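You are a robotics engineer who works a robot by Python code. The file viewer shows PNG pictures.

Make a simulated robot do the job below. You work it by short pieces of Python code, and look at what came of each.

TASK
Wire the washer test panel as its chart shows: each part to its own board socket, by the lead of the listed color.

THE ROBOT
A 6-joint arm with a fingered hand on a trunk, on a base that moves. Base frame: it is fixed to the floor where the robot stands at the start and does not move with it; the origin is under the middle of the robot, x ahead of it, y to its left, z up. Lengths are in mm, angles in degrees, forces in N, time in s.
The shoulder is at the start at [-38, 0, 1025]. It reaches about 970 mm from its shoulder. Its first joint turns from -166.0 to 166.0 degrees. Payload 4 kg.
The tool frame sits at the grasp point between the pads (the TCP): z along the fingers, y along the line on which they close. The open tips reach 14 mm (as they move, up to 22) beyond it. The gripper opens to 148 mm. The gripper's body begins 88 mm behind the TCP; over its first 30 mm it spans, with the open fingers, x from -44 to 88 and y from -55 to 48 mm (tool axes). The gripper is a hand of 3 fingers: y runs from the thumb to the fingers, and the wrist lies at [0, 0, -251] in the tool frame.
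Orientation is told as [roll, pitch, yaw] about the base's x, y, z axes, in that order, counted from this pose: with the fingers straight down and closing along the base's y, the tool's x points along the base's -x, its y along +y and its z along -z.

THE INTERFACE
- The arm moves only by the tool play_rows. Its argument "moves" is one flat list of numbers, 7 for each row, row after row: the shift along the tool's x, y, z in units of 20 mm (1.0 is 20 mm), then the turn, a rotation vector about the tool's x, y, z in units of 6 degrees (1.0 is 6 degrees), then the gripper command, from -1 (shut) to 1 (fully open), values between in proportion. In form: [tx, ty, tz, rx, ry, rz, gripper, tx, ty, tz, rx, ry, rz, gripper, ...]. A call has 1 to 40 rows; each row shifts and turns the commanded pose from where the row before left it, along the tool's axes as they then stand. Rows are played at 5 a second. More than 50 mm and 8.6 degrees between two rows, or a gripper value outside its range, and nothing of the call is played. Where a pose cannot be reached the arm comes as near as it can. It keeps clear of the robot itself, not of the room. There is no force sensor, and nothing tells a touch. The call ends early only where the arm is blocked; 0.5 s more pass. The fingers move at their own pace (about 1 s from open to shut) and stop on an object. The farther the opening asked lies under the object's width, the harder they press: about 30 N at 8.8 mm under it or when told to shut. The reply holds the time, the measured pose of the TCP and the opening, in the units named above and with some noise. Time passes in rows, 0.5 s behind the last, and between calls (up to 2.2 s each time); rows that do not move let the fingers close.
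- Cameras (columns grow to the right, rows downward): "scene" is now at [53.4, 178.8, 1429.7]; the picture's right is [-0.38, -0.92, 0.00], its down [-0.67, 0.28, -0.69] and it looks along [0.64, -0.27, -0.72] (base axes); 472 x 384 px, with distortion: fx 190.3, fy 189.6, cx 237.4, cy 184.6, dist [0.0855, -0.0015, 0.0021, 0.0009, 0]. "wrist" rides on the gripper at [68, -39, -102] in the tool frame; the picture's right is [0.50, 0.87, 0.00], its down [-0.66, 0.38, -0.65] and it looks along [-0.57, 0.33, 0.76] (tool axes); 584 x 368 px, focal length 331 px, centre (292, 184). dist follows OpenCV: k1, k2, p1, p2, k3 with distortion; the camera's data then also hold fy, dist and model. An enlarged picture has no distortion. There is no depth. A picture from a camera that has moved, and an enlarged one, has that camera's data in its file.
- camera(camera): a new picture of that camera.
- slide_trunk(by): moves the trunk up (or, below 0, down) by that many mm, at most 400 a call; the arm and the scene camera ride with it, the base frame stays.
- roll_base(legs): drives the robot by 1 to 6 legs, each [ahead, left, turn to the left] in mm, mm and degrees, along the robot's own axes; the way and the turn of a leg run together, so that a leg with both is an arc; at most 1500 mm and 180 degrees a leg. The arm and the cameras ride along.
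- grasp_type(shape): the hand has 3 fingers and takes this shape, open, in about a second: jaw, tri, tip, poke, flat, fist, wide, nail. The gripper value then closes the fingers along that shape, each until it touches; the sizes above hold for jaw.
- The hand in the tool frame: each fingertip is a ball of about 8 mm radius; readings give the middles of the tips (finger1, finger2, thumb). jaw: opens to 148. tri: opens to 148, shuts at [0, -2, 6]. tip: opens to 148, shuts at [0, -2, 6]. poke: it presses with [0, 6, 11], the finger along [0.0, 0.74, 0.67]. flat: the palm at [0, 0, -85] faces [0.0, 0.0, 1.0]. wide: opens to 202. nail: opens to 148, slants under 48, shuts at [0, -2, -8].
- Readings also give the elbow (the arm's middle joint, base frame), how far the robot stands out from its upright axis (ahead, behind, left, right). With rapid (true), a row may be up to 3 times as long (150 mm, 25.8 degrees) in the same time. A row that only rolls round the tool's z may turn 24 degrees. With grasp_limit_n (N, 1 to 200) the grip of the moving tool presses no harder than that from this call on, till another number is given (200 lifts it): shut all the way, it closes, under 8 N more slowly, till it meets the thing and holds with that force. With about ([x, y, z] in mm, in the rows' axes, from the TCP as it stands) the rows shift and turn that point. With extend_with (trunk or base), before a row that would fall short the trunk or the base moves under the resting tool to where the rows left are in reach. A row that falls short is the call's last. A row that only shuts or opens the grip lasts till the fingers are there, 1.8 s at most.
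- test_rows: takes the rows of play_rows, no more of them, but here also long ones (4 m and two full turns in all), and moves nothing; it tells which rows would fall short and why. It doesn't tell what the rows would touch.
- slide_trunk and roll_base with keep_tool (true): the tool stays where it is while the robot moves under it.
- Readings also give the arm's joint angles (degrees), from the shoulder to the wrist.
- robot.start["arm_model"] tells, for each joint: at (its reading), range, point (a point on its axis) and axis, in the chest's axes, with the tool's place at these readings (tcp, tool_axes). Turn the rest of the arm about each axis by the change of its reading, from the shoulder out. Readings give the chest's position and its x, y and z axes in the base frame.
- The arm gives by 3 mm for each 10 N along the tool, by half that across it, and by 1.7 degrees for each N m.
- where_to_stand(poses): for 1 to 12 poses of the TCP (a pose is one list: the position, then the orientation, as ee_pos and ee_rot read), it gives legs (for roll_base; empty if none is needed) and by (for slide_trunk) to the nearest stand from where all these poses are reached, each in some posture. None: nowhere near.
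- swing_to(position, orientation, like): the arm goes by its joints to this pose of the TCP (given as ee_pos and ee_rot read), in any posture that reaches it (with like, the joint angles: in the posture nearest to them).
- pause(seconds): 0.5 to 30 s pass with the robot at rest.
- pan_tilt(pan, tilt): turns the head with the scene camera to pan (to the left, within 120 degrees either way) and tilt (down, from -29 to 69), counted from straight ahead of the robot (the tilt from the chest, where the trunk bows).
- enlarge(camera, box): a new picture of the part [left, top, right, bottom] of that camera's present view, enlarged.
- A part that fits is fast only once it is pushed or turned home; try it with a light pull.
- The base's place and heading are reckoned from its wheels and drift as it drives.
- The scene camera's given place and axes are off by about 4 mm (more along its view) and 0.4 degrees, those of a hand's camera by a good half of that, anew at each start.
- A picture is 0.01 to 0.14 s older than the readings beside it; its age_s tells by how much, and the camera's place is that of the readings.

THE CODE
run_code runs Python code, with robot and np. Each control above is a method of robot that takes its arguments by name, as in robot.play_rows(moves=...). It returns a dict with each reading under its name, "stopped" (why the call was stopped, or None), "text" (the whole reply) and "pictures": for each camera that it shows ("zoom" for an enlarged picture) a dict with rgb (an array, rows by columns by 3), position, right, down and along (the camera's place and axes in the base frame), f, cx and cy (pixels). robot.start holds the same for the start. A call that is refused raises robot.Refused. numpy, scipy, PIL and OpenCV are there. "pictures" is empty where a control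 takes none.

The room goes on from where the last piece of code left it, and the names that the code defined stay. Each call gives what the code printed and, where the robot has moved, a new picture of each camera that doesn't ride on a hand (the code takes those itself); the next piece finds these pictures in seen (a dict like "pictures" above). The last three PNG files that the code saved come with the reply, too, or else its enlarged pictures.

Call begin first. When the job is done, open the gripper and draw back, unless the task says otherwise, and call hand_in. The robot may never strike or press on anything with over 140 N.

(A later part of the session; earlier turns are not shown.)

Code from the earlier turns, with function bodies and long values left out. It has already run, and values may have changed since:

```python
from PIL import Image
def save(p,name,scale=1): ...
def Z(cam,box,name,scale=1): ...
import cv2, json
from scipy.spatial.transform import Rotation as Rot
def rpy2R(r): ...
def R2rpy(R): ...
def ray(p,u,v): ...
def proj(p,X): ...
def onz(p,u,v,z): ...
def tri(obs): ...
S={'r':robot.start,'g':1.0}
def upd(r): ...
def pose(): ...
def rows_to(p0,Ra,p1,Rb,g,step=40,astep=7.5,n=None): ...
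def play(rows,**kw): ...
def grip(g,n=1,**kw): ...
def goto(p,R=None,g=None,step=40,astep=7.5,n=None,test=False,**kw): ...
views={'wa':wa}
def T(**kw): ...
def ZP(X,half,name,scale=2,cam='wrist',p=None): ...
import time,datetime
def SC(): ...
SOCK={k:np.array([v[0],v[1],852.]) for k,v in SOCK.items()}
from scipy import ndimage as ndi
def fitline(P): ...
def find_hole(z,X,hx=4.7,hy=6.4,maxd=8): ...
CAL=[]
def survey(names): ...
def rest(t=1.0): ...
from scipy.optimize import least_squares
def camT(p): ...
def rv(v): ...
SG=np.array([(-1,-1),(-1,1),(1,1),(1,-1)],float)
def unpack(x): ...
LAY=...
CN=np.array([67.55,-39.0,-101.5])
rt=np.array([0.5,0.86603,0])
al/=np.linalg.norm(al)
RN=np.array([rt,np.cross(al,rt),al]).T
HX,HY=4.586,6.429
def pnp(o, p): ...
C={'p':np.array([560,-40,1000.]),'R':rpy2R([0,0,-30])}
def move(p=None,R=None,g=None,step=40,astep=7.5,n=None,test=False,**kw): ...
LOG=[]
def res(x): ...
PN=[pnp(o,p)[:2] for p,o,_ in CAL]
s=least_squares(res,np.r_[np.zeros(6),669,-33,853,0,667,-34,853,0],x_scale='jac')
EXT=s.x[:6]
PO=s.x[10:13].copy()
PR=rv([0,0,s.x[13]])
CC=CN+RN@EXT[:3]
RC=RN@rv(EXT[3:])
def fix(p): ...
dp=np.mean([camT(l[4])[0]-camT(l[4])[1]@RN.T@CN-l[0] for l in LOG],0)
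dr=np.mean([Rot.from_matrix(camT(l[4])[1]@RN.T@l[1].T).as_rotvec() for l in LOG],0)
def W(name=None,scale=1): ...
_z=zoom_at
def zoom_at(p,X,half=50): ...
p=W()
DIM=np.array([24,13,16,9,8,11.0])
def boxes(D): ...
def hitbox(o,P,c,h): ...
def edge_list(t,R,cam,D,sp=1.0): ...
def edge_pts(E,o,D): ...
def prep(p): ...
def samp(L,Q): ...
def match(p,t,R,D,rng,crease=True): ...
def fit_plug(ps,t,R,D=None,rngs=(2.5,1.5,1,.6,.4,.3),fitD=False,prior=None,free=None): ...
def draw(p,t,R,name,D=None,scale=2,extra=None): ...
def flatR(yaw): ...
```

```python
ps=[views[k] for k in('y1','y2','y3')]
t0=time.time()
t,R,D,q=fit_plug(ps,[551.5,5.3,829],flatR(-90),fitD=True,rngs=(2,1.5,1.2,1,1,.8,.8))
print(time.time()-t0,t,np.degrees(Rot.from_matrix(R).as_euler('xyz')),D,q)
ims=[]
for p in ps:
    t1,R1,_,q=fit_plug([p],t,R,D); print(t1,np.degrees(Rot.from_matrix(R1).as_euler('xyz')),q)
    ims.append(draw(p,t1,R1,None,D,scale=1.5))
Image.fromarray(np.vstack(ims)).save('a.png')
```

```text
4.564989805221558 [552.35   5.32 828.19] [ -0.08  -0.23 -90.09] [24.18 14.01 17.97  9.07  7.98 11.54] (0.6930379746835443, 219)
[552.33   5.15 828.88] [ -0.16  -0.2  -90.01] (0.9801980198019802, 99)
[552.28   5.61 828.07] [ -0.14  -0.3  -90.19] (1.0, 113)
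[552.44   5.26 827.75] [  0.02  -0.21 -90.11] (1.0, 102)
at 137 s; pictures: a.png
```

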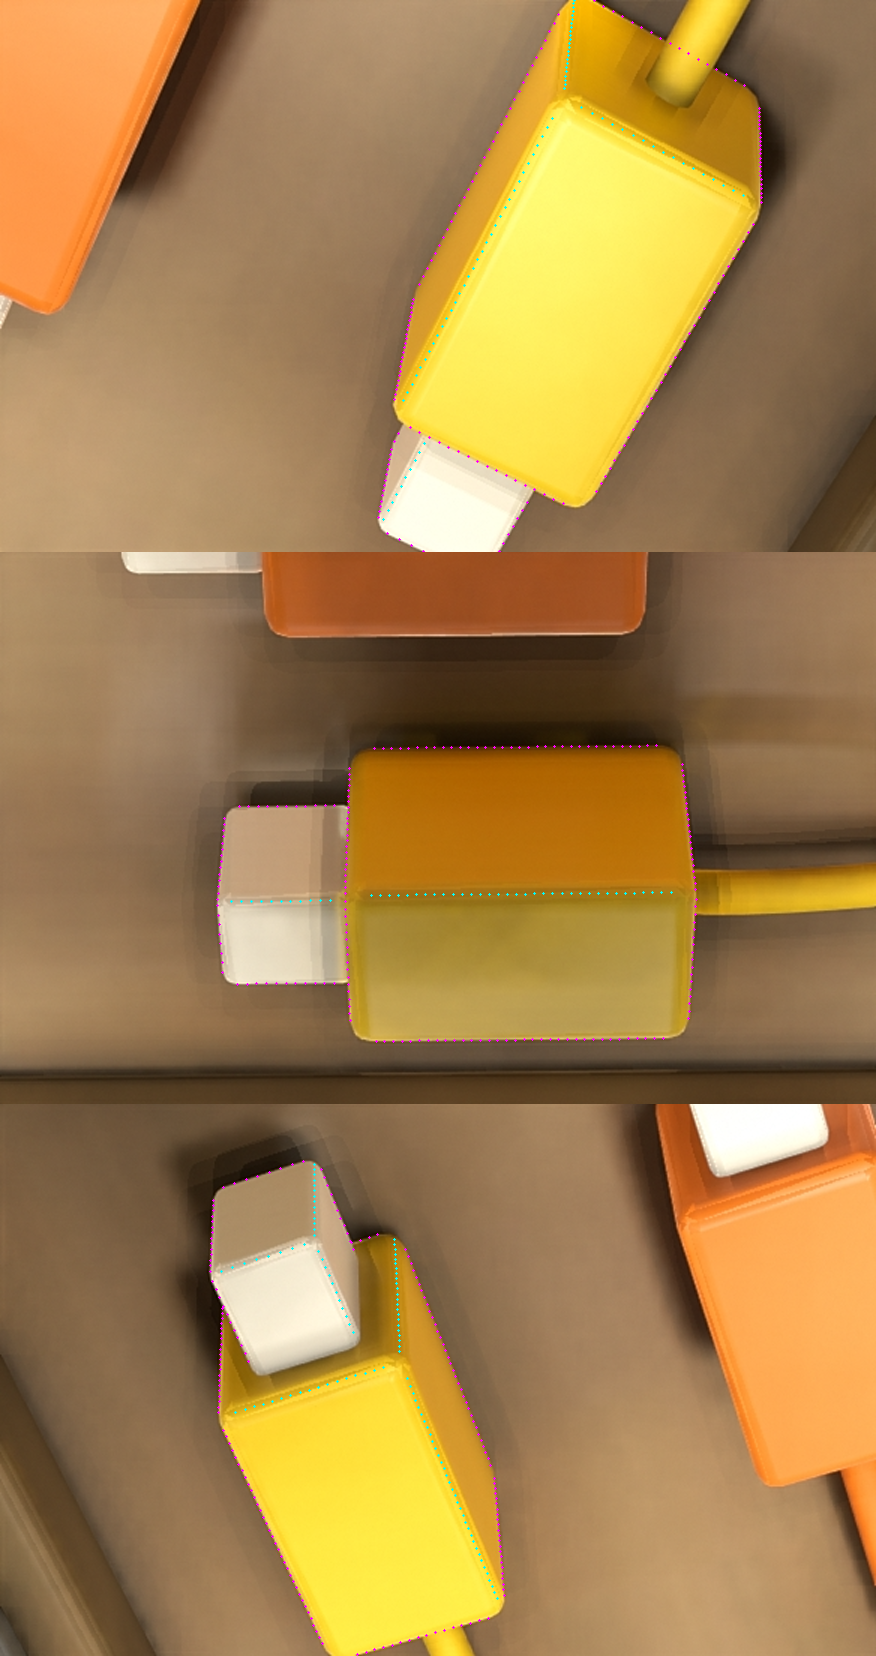

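```python
DIM=np.array([24.1,14,18,9.05,8,11.55]); ZT=819.2
for k in ['wa','s0','s1','s2']: views[k]=fix(views[k])
pts={
'coldtop':dict(s0=(434,571),s1=(673,561),s2=(912,575),wa=(200,452)),
'hottop':dict(s1=(814,559),wa=(338,496)),
'nipple':dict(s0=(294,560),s1=(530,553),s2=(768,564)),
'knob':dict(s1=(247,556),s2=(484,565)),
'lidbtn':dict(s0=(594,424),s1=(880,411),wa=(419,372)),
'drain c1':dict(s0=(725,475),wa=(507,453)),
'drain c2':dict(s0=(818,475),wa=(573,477)),
'drain c3':dict(s0=(722,423),wa=(530,411)),
'chart bl':dict(s0=(623,604),s1=(843,595),wa=(362,537)),
'panel c':dict(s0=(904,269),wa=(697,344)),
'lidlabel':dict(s0=(511,305),s1=(816,295),wa=(393,246)),
'lidlabel2':dict(s0=(511,335),s1=(814,323),wa=(384,268)),
}
for k,v in pts.items(): print(k,*T(**v))
upd(robot.pan_tilt(pan=-20,tilt=45))
move([450,-200,1000],[0,0,-30]); rest()
ps=SC(); save(ps,'a.png',2)
views['ch']=Z('scene',[100,50,340,245],'b.png',2)
```

```text
coldtop [773.07  57.43 872.58] [1.56, 1.9, 0.63, 2.39]
hottop [780.03 148.27 867.33] [1.2, 1.2]
nipple [769.24 -33.31 867.35] [0.62, 1.16, 0.57]
knob [ 767.63 -212.    868.52] [0.98, 0.98]
lidbtn [651.89 155.92 861.08] [0.97, 1.77, 1.21]
drain c1 [669.14 223.1  882.07] [0.36, 0.36]
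drain c2 [680.91 276.06 871.4 ] [0.36, 0.36]
drain c3 [612.51 211.14 900.72] [0.92, 0.92]
chart bl [819.08 176.76 868.97] [0.2, 0.44, 0.62]
panel c [548.96 279.46 873.14] [1.0, 1.0]
lidlabel [592.8  114.81 838.96] [0.6, 1.51, 1.75]
lidlabel2 [604.61 114.75 846.08] [1.15, 1.56, 1.19]
at 142 s; pictures: scene, a.png, b.png
```

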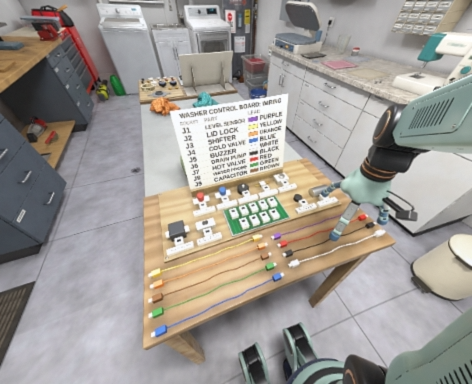

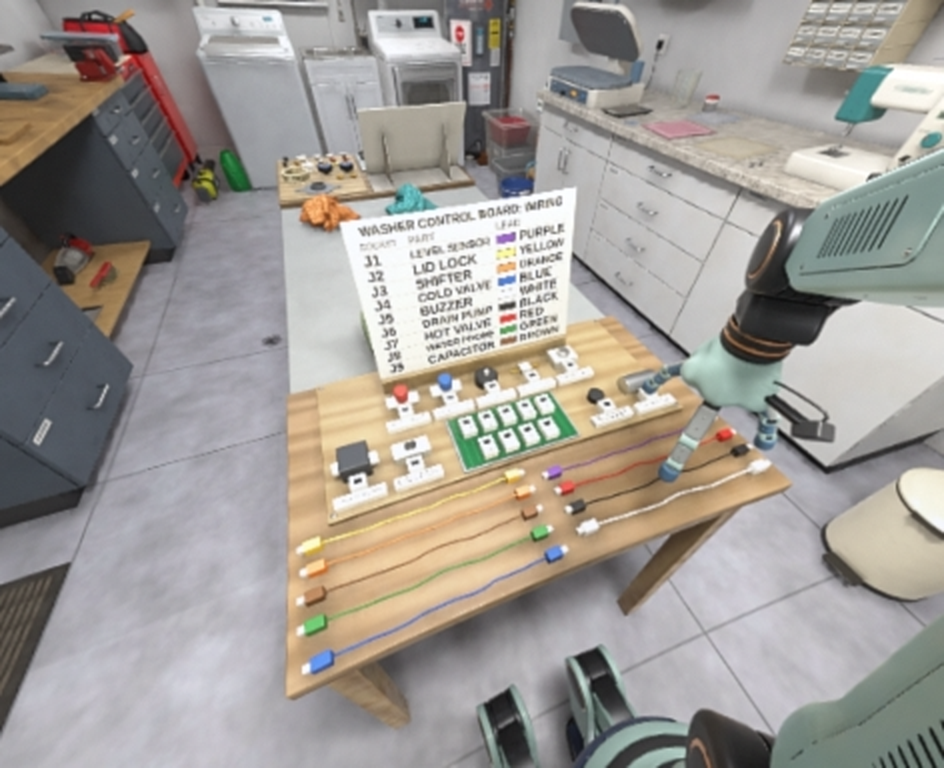

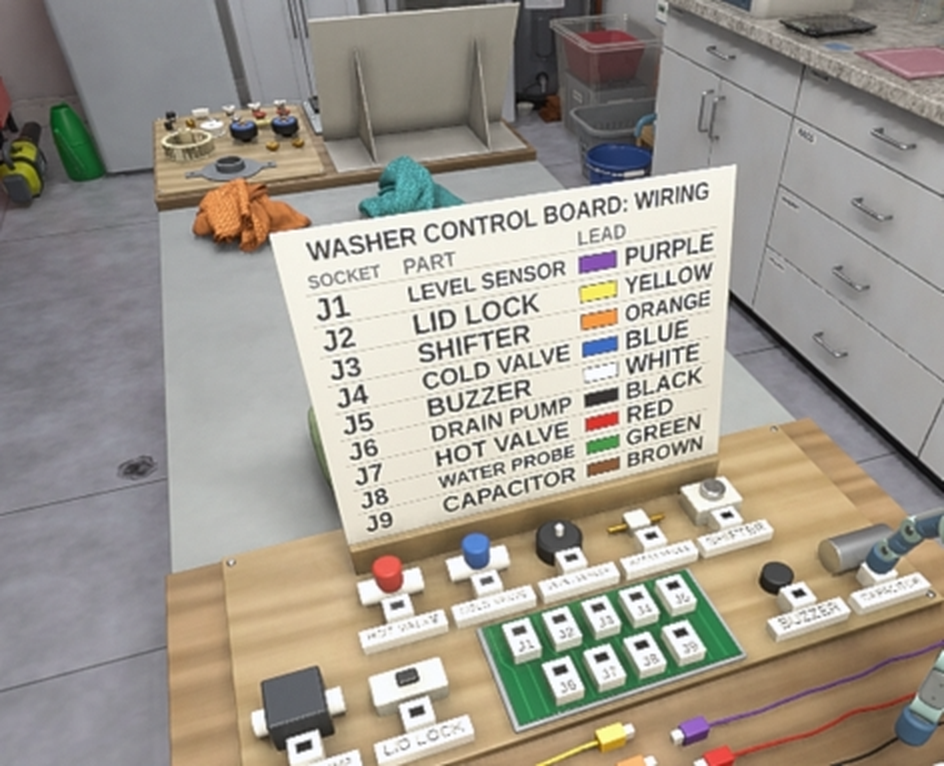

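```python
def look_down(x,y,z,lean=25):
    # camera on the far side would be better; here camera on robot side, tool leaning away
    R=rv([0,np.radians(lean),0])@rpy2R([0,0,-30])
    return np.array([x,y,z])-R@CC,R
for i,y in enumerate([250,-30,-310]):
    P,R=look_down(400,y,1090)
    print(P,move(P,R,test=True)[:60])
    move(P,R); rest(.5)
    views['t%d'%i]=W('t%d.png'%i,2)
```

```text
[426.21 249.6  963.65] every row is in reach
fingertips at the last pose, as now be
[426.21 -30.4  963.65] every row is in reach
fingertips at the last pose, as now be
[ 426.21 -310.4   963.65] every row is in reach
fingertips at the last pose, as now be
at 150 s; pictures: scene, t0.png, t1.png, t2.png
```

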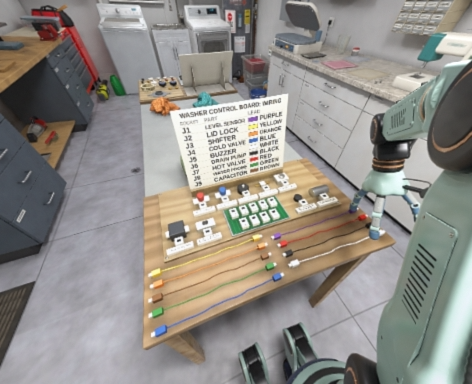

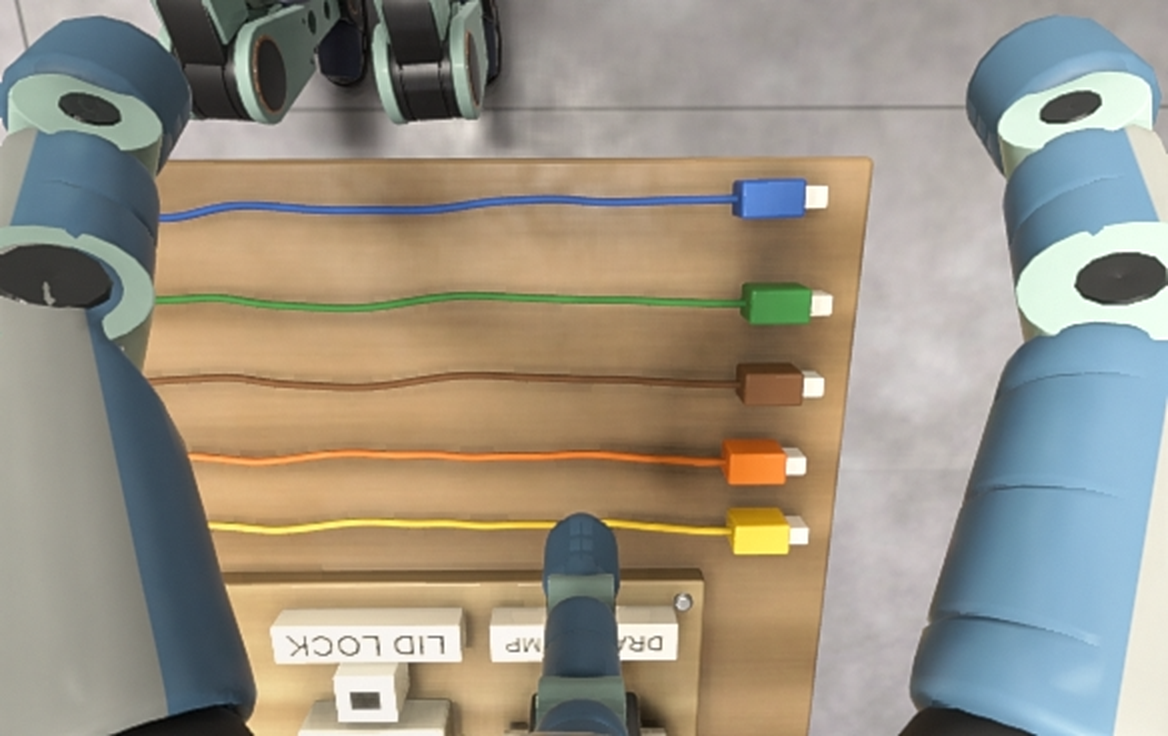

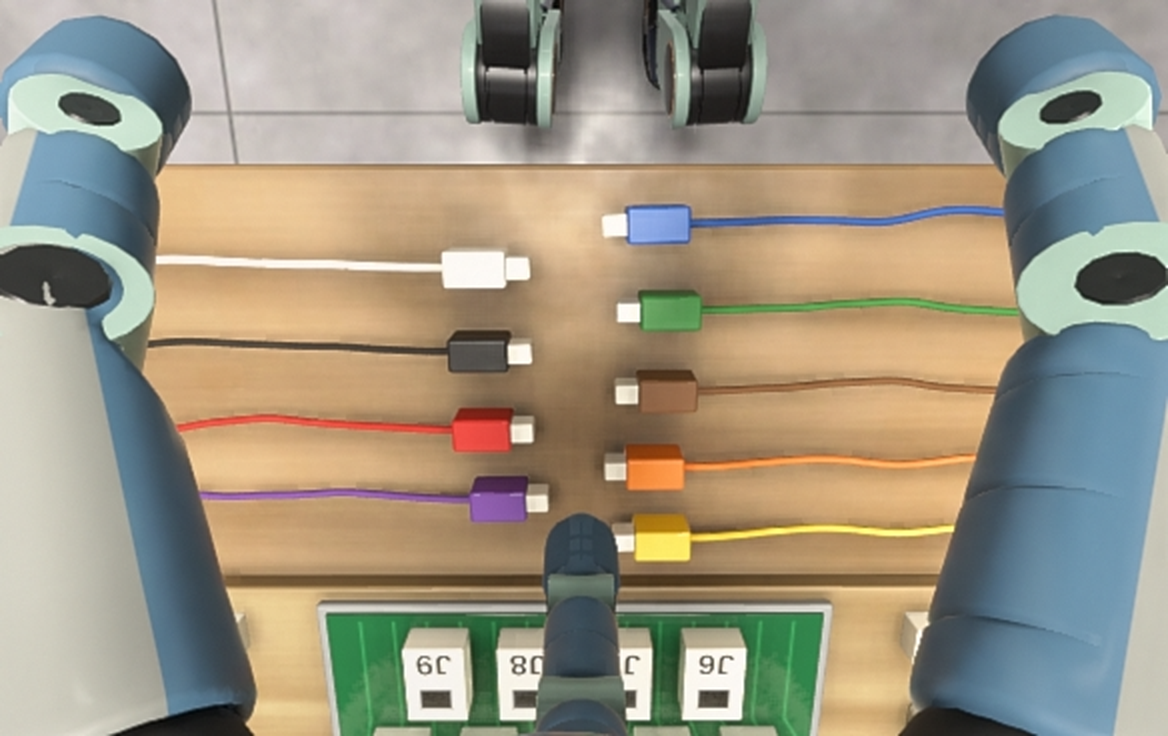

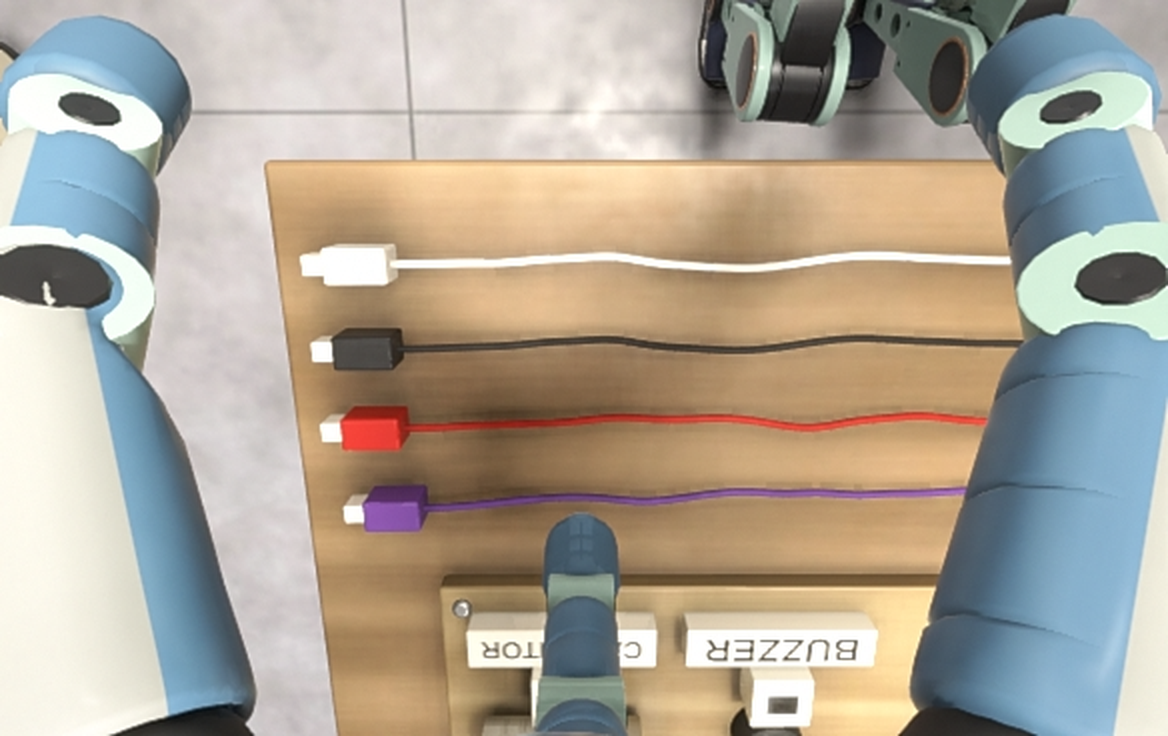

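```python
def O(k,u,v,z): return onz(views[k],u/2,v/2,z)
PL={}
for k,vw,u,v,yaw in [('blueO','t0',770,199,90),('greenO','t0',777,303,90),('brownO','t0',770,384,90),('orangeO','t0',754,462,90),('yellowO','t0',758,531,90),
 ('blueI','t1',659,224,-90),('greenI','t1',670,311,-90),('brownI','t1',667,391,-90),('orangeI','t1',655,467,-90),('yellowI','t1',662,538,-90),
 ('whiteI','t1',474,269,90),('blackI','t1',479,352,90),('redI','t1',483,430,90),('purpleI','t1',499,499,90),
 ('whiteO','t2',359,264,-90),('blackO','t2',367,349,-90),('redO','t2',375,428,-90),('purpleO','t2',395,508,-90)]:
    PL[k]=(O(vw,u,v,ZT+9),flatR(yaw)); print(k,PL[k][0])
print('table',O('t0',872,157,ZT),O('t2',265,161,ZT))
print('panel foot',O('t0',700,568,ZT),O('t1',400,575,ZT),O('t2',443,575,ZT))
for z in (829,831,833): print('panel top',O('t0',703,579,z),O('t1',400,587,z),O('t2',441,587,z))
```

```text
blueO [409.95 323.29 828.2 ]
greenO [450.74 329.24 828.2 ]
brownO [485.14 329.02 828.2 ]
orangeO [520.7  324.77 828.2 ]
yellowO [554.44 328.91 828.2 ]
blueI [415.8    1.05 828.2 ]
greenI [450.     6.54 828.2 ]
brownI [483.78   6.51 828.2 ]
orangeI [518.16   2.54 828.2 ]
yellowI [552.53   6.68 828.2 ]
whiteI [433.15 -71.31 828.2 ]
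blackI [466.97 -70.85 828.2 ]
redI [501.07 -70.67 828.2 ]
purpleI [533.31 -65.07 828.2 ]
whiteO [ 431.92 -396.46  828.2 ]
blackO [ 466.16 -396.42  828.2 ]
redO [ 500.33 -396.15  828.2 ]
purpleO [ 537.49 -390.68  828.2 ]
table [394.43 364.83 819.2 ] [ 393.42 -432.16  819.2 ]
panel foot [579.17 305.58 819.2 ] [ 577.22 -114.06  819.2 ] [ 576.76 -373.94  819.2 ]
panel top [578.49 305.2  829.  ] [ 576.96 -111.44  829.  ] [ 576.45 -372.82  829.  ]
panel top [577.13 304.77 831.  ] [ 575.58 -110.8   831.  ] [ 575.08 -372.33  831.  ]
panel top [575.77 304.35 833.  ] [ 574.2  -110.16  833.  ] [ 573.71 -371.83  833.  ]
at 150 s; pictures: none, as the robot has not moved
```

```python
def cmdcam(p):
    q=dict(p); q['position']=C['p']+C['R']@CC; q['right'],q['down'],q['along']=(C['R']@RC).T; return q
def WC(name=None,scale=2):
    p=cmdcam(robot.camera(camera='wrist')['pictures']['wrist'])
    if name: save(p,name,scale)
    return p
def ZC(X,mm=28):
    # enlarged picture about X, mm = half height in mm, camera placed by the commanded pose
    p=cmdcam({'f':331.4,'cx':292.,'cy':184.}); u,v=proj(p,X); d=(np.asarray(X)-p['position'])@p['along']
    hh=float(np.clip(mm*331.4/d,31,183)); half=hh*584/368
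    u=np.clip(u,half,584-half); v=np.clip(v,hh,368-hh)
    return cmdcam(robot.enlarge(camera='wrist',box=[float(u-half),float(v-hh),float(u+half),float(v+hh)])['pictures']['zoom'])
def eul(R): return np.degrees(Rot.from_matrix(R).as_euler('xyz'))
def locate(t,R,name='a.png',rngs=(3,2,1.5,1,.6,.4,.3),mm=24):
    z=ZC(t+R[:,0]*4,mm); z0=t[2]
    FREE=np.eye(6)[[0,1,5]]
    t1,R1,_,q=fit_plug([z],t,R,rngs=rngs[:4],free=FREE)
    t1,R1,_,q=fit_plug([z],t1,R1,rngs=rngs[3:])
    draw(z,t1,R1,name); print('plug',t1,eul(R1),q); return t1,R1
move([500,5,950],[0,0,-90],g=-0.6)
move([556.4,5.3,870]); r=rest(.5); print(r['fingertips'])
t,R=locate(*PL['yellowI']); WC('b.png');
```

```text
[[19.5, 10.8, 5.6], [-19.2, 11.2, 5.6], [0.1, -22.8, 5.8]]
plug [552.26   2.71 827.44] [ -0.7   -0.29 -85.86] (0.2641509433962264, 28)
at 154 s; pictures: scene, a.png, b.png
```

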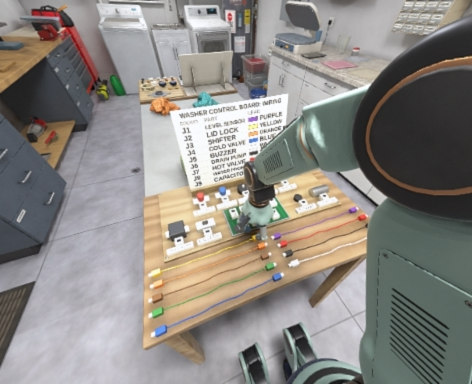

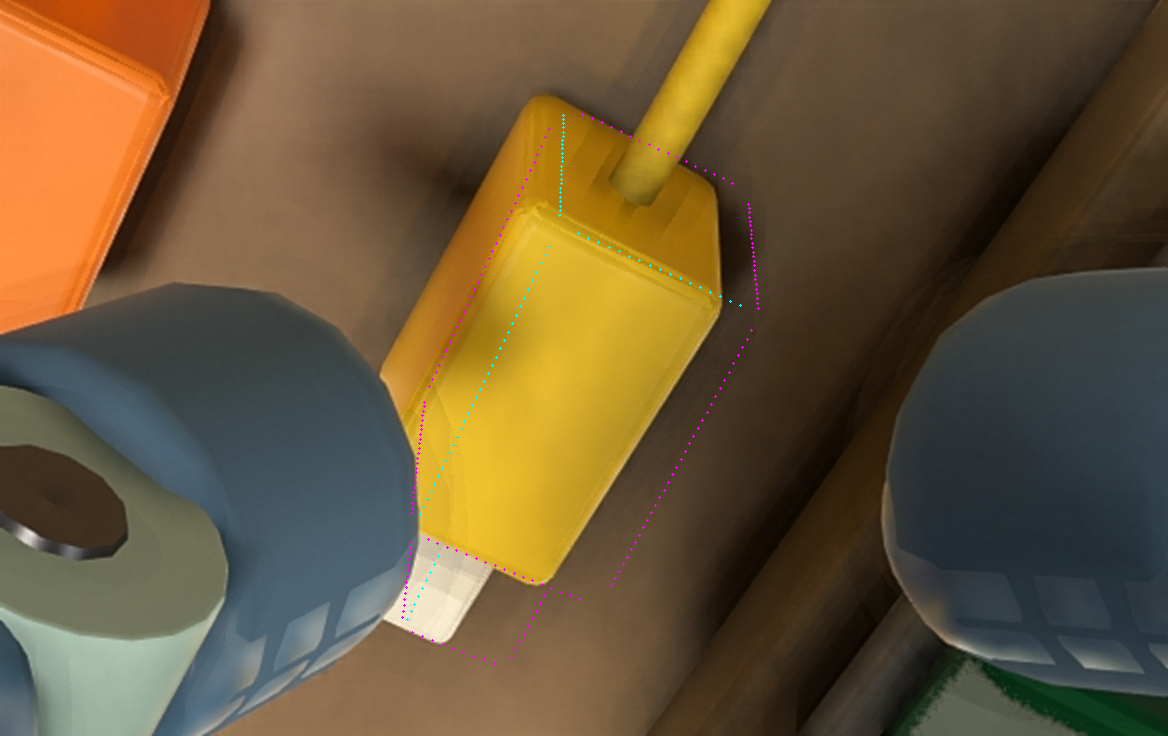

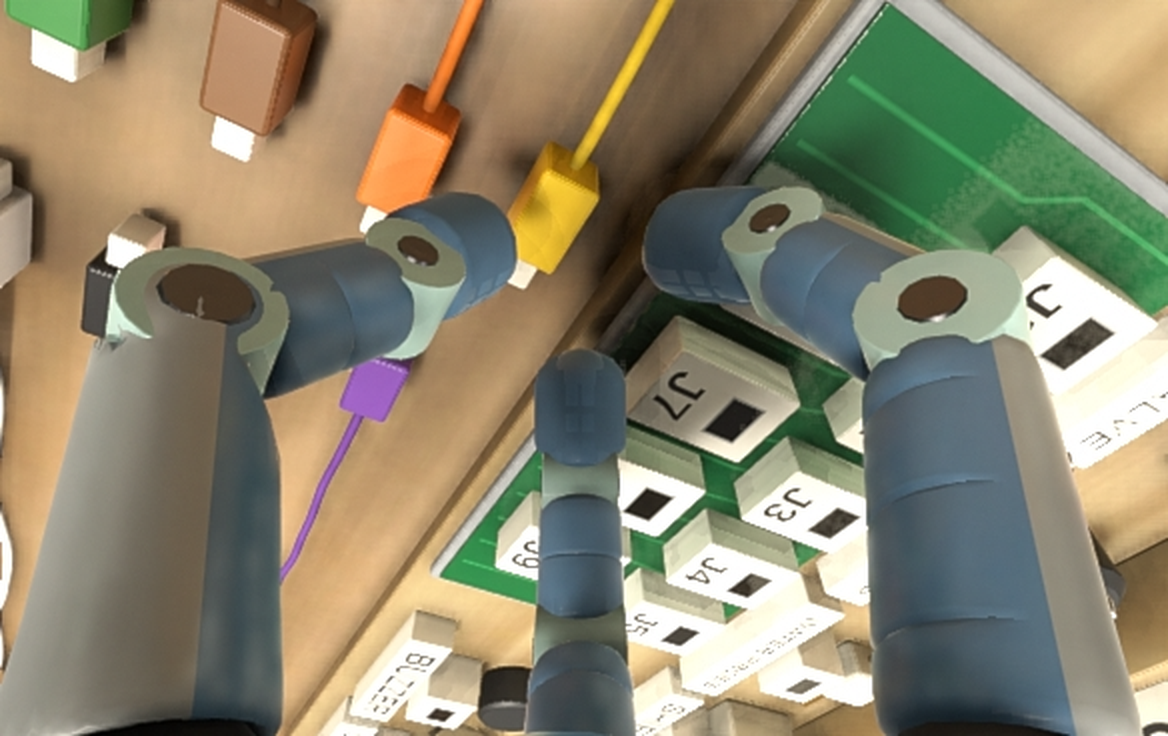

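```python
def finger_segs(r=None):
    r=r or S['r']; out=[]
    for T_,az in zip(np.array(r['fingertips']),[30,150,-90]):
        e=np.array([np.cos(np.radians(az)),np.sin(np.radians(az)),0]); ez=np.array([0,0,1.])
        out.append([T_,T_+11.7*e-18*ez,T_+33*e-47*ez,40*e-91*ez])
    return np.array(out)
def occluded(cam,Pw,segs,rad=10.8):
    d=Pw-cam; L=np.linalg.norm(d,axis=1); d=d/L[:,None]; oc=np.zeros(len(Pw),bool)
    for F in segs:
        Q=np.concatenate([np.linspace(F[i],F[i+1],n) for i,n in zip(range(3),(7,8,8))])-cam
        s=d@Q.T; e2=(Q**2).sum(1)[None]-s**2
        oc|=((e2<rad**2)&(s-np.sqrt(np.maximum(rad**2-e2,0))<L[:,None])).any(1)
    return oc
_el=edge_list
CUR={'segs':None}
def edge_list(t,R,cam,D,sp=1.0):
    E=_el(t,R,cam,D,sp)
    if CUR['segs'] is not None:
        P,_=edge_pts(E,R.T@(cam-t),D); E=E[~occluded(cam,t+P@R.T,CUR['segs'])]
    return E
def set_segs(): CUR['segs']=C['p']+finger_segs()@C['R'].T
def coarse(p,t,R,dRs,mm=6,top=4):
    L=cv2.GaussianBlur(prep(p),(0,0),1.5); gx=cv2.Sobel(L,cv2.CV_32F,1,0)/8; gy=cv2.Sobel(L,cv2.CV_32F,0,1)/8
    J=np.dstack([(gx*gx).sum(2),(gx*gy).sum(2),(gy*gy).sum(2)]); cam=p['position']
    d=(t-cam)@p['along']; ppm=p['f']/d; g=np.arange(-mm*ppm,mm*ppm+1,max(2,ppm*.25)); SX,SY=np.meshgrid(g,g); sh=np.c_[SX.ravel(),SY.ravel()]
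    out=[]
    for dR in dRs:
        R1=dR@R; E=edge_list(t,R1,cam,DIM,1.5); E=E[E[:,7]>0]
        if len(E)<8: continue
        P,Tn=edge_pts(E,R1.T@(cam-t),DIM); Pw=t+P@R1.T; uv=proj(p,Pw); tt=proj(p,Pw+Tn@R1.T*.1)-uv; tt/=np.linalg.norm(tt,axis=1)[:,None]; n=np.c_[-tt[:,1],tt[:,0]]
        V=samp(J,uv[None]+sh[:,None]); a=V[...,0]*n[:,0]**2+2*V[...,1]*n[:,0]*n[:,1]+V[...,2]*n[:,1]**2; tot=V[...,0]+V[...,2]
        sc=(np.minimum(np.sqrt(np.maximum(a,0)),4)*(a/(tot+1e-3))**4).sum(1)/(len(E)+10); M=sc.reshape(SX.shape)
        pk=(M==ndi.maximum_filter(M,5)).ravel()
        for i in np.argsort(-sc*pk)[:2]: out.append((sc[i],t+(sh[i,0]*p['right']+sh[i,1]*p['down'])/ppm,R1))
    out.sort(key=lambda a:-a[0]); return out[:top]
def best_fit(z,t,R,dRs,mm=6,top=3,prior=None):
    res=[]
    for sc,t1,R1 in coarse(z,t,R,dRs,mm,top):
        t2,R2,_,q=fit_plug([z],t1,R1,rngs=(1.2,.8,.6,.4,.3),prior=prior); res.append((q[1]*q[0],t2,R2,q))
    res.sort(key=lambda a:-a[0]); return res[0][1:]
def rotset(ax,angs): return [rv(np.asarray(ax,float)*np.radians(a)) for a in angs]
def locate(t,R,name='a.png',mm=6,ang=6,view=24):
    set_segs(); z=ZC(t+R[:,0]*4,view)
    t1,R1,q=best_fit(z,t,R,rotset([0,0,1],np.arange(-ang,ang+1,3)),mm)
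    draw(z,t1,R1,name); print('plug',t1,eul(R1),q); return t1,R1
def cmp():
    p=W(); R=np.array([p['right'],p['down'],p['along']]).T@RC.T
    print('cam-cmd',p['position']-R@CC-C['p'],np.degrees(Rot.from_matrix(R@C['R'].T).as_rotvec()),'ee-cmd',pose()[0]-C['p'])
cmp()
t,R=locate(*PL['yellowI'])
```

```text
cam-cmd [2.1  1.49 1.97] [ 0.11 -0.01 -0.09] ee-cmd [0.9 2.2 1.6]
plug [549.48   2.24 826.94] [ -0.08  -0.34 -89.94] (0.9577464788732394, 68)
at 154 s; pictures: a.png
```

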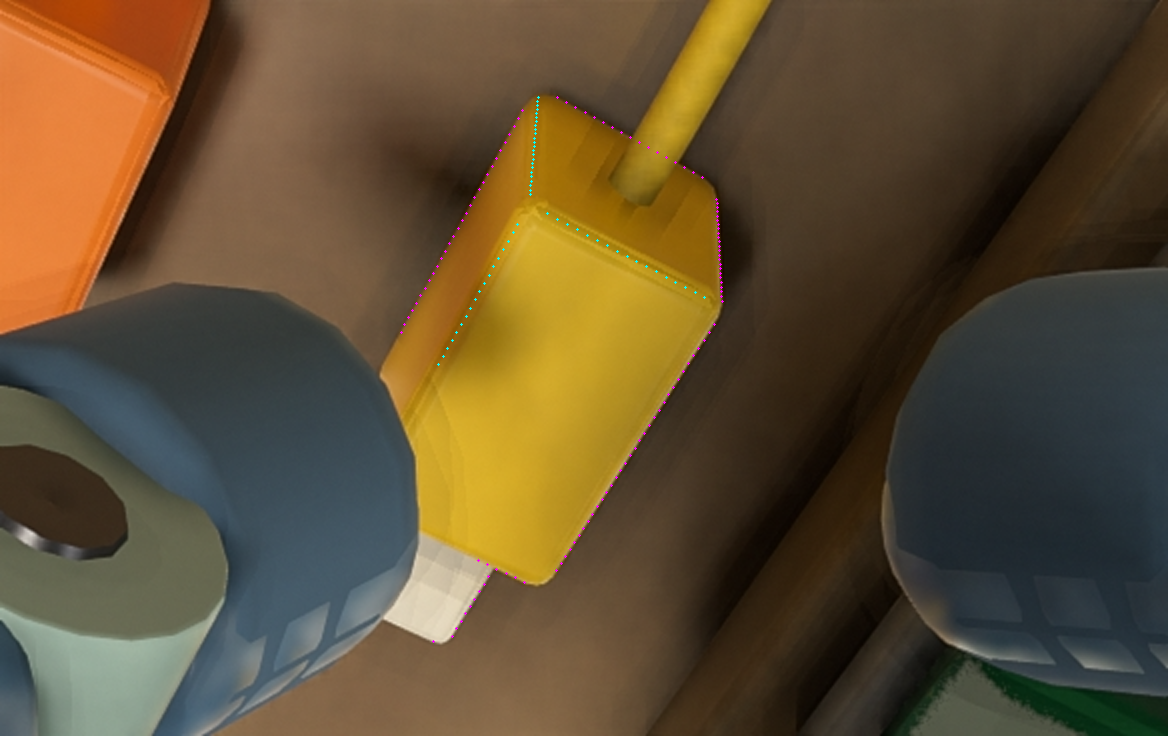

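```python
def intool(t,R): return C['R'].T@(t-C['p']),C['R'].T@R
P=t+[4,0,9]
move([P[0],P[1],C['p'][2]]); move(P,step=10); r=rest(.5); print(r['fingertips'])
t,R=locate(t,R,'a.png',mm=3,ang=0); print(intool(t,R)[0])
r=grip(-1,grasp_limit_n=10); r=rest(.5); print(r['gripper_width'],r['fingertips'])
t,R=locate(t,R,'b.png',mm=3,ang=3); print(intool(t,R)[0])
WC('c.png');
```

```text
[[19.5, 10.8, 5.6], [-20.0, 10.0, 6.0], [0.1, -22.8, 5.8]]
plug [550.17   2.65 827.75] [ -0.24  -0.17 -89.95] (0.963855421686747, 80)
[ 0.41 -3.31  8.19]
15.6 [[8.7, 6.3, 3.4], [-10.7, 8.1, 5.3], [-0.3, -16.8, 5.3]]
plug [548.63   4.33 828.63] [  3.6   -0.57 -78.98] (0.95, 38)
[ 2.09 -4.85  7.31]
at 158 s; pictures: scene, a.png, b.png, c.png
```

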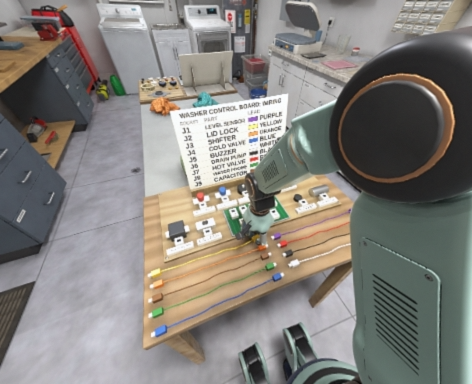

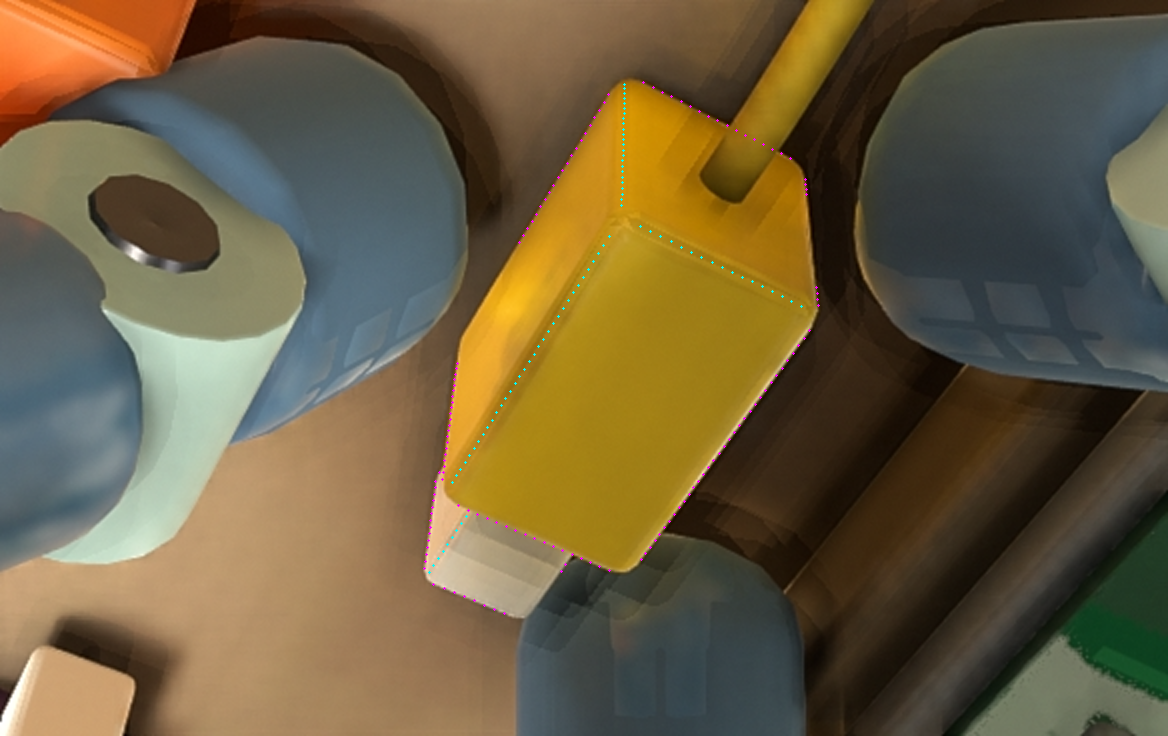

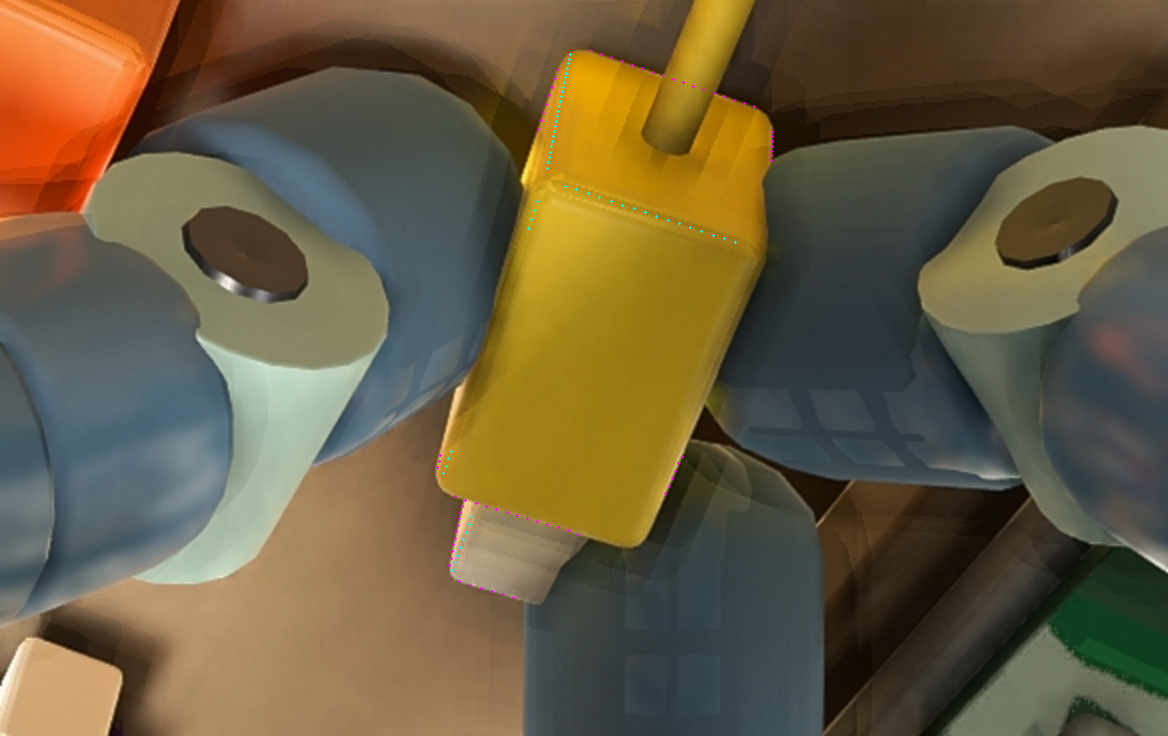

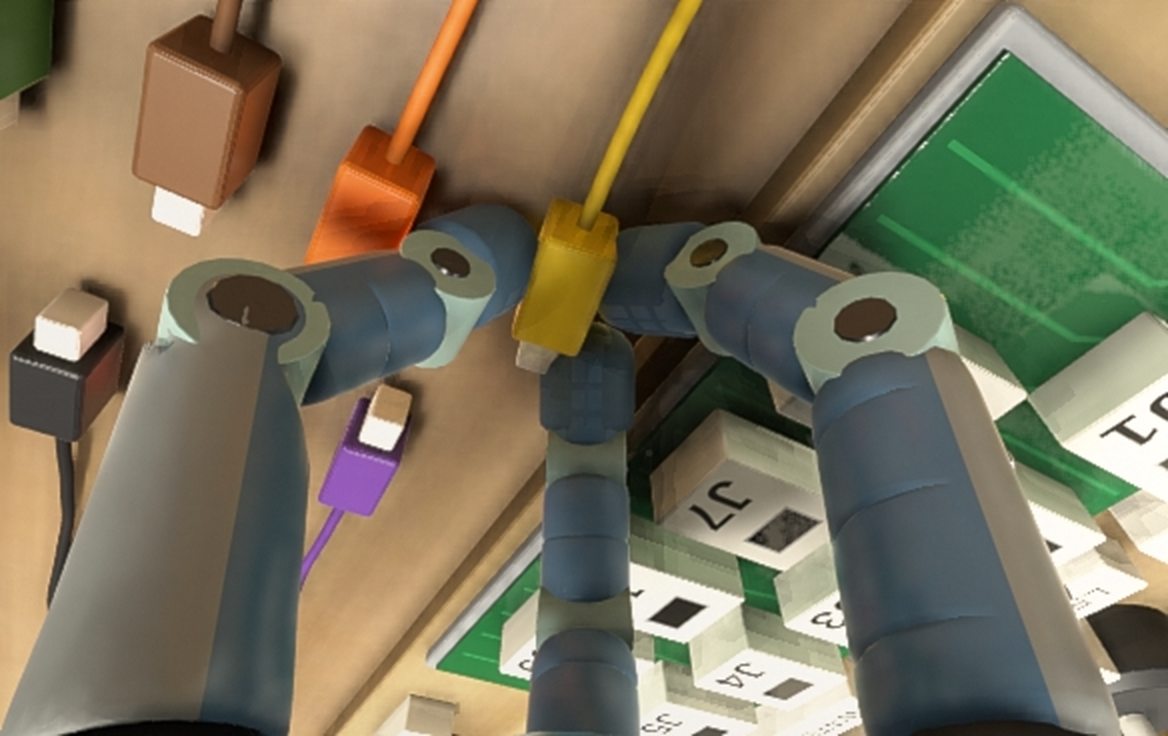

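```python
def SZ(X,mm,name,scale=2):
    ps=SC(); K=np.array([[ps['f'],0,ps['cx']],[0,ps['fy'],ps['cy']],[0,0,1.]])
    d=np.asarray(X,float)-ps['position']; Q=np.array([[d@ps['right'],d@ps['down'],d@ps['along']]])
    u,v=cv2.projectPoints(Q,np.zeros(3),np.zeros(3),K,np.array(ps['dist']))[0][0,0]
    h=max(32,mm*ps['f']/Q[0,2]); w=h*472/384
    u=np.clip(u,w,472-w); v=np.clip(v,h,384-h)
    return Z('scene',[float(u-w),float(v-h),float(u+w),float(v+h)],name,scale)
HT=intool(t,R)
def inhand(name='b.png',mm=3,dRs=None,view=24):
    global HT
    set_segs(); t=C['p']+C['R']@HT[0]; R=C['R']@HT[1]; z=ZC(t+R[:,0]*4,view)
    t,R,q=best_fit(z,t,R,dRs or [np.eye(3)],mm)
    draw(z,t,R,name); HT=intool(t,R); print('in hand',HT[0],'a',HT[1][:,0],'h',HT[1][:,2],q,S['r']['fingertips']); return t,R
move(C['p']+[0,0,16],step=8); move(C['p']+[-5,25,60],step=20); rest(.5)
inhand()
SZ([550,160,850],170,'a.png');
```

```text
in hand [ 2.39 -5.02  7.39] a [-0.98  0.2  -0.05] h [ 0.04 -0.04 -1.  ] (0.9487179487179487, 37) [[10.6, 5.7, 5.5], [-10.7, 8.1, 5.3], [-0.3, -16.8, 5.3]]
at 160 s; pictures: scene, b.png, a.png
```

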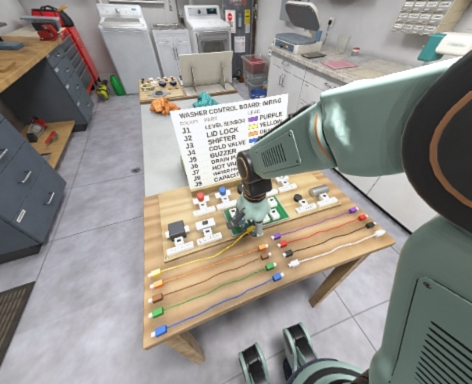

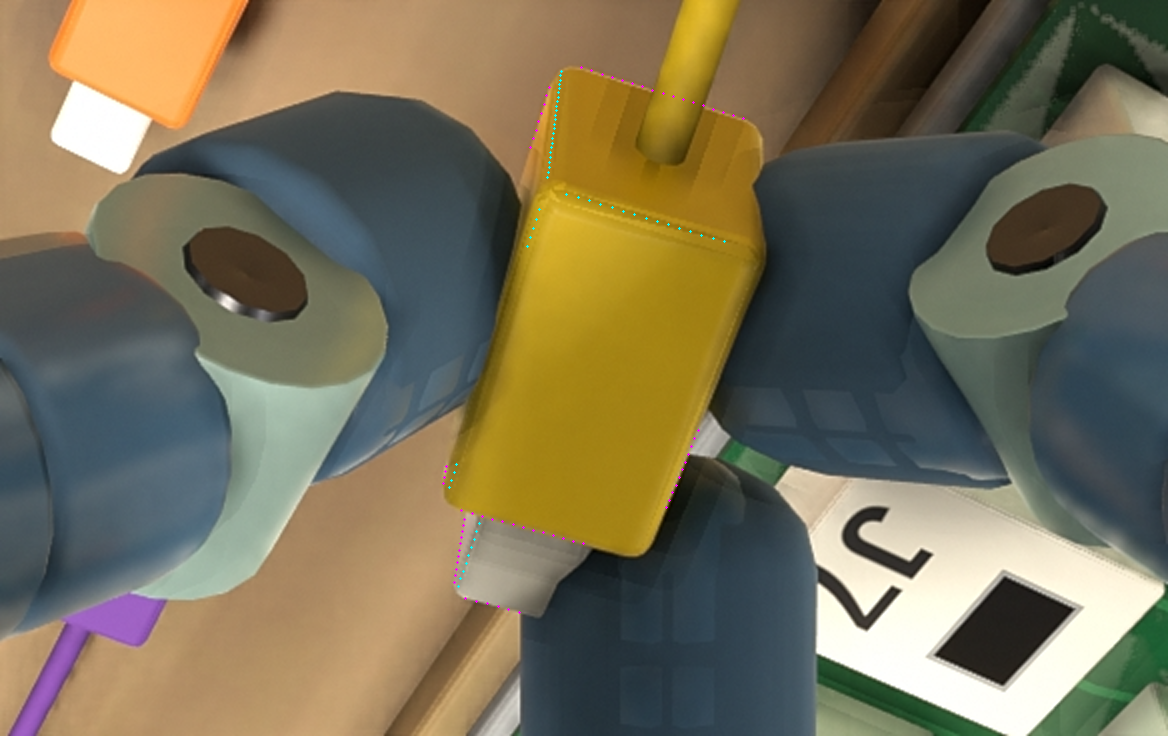

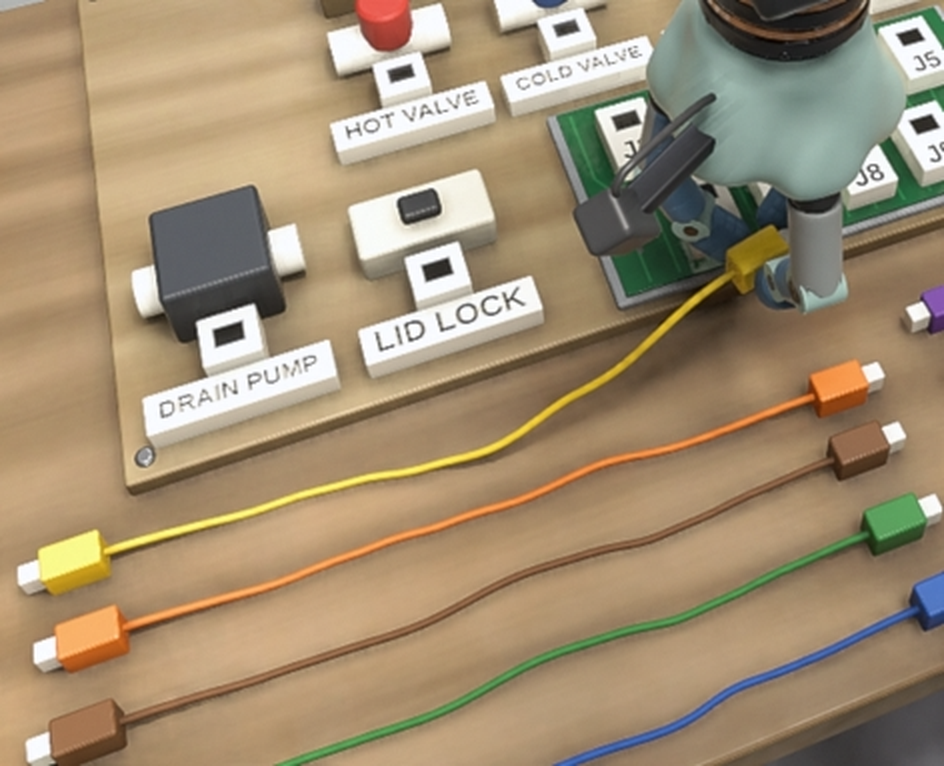

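```python
def hold_to(t,R,**kw):
    Rc=R@HT[1].T; return move(np.asarray(t,float)-Rc@HT[0],Rc,**kw)
def gr(r): return (2*(r-8))/74-1
hold_to([540,36,860],flatR(-70)); hold_to([540,36,828],flatR(-70),step=10); rest(.5)
t,R=inhand(None)
grip(-0.55); move(C['p']+[0,0,50],step=15); rest(.5)
t,R=locate(t,R,'b.png')
SZ([550,160,850],170,'a.png');
```

```text
in hand [ 2.51 -5.1   6.96] a [-0.98  0.2  -0.05] h [ 0.05 -0.04 -1.  ] (0.9487179487179487, 37) [[9.4, 5.8, 4.8], [-11.0, 6.9, 4.9], [-0.3, -16.8, 5.3]]
plug [538.93  34.52 827.98] [ -0.33  -0.71 -71.28] (0.9814814814814815, 106)
at 166 s; pictures: scene, b.png, a.png
```

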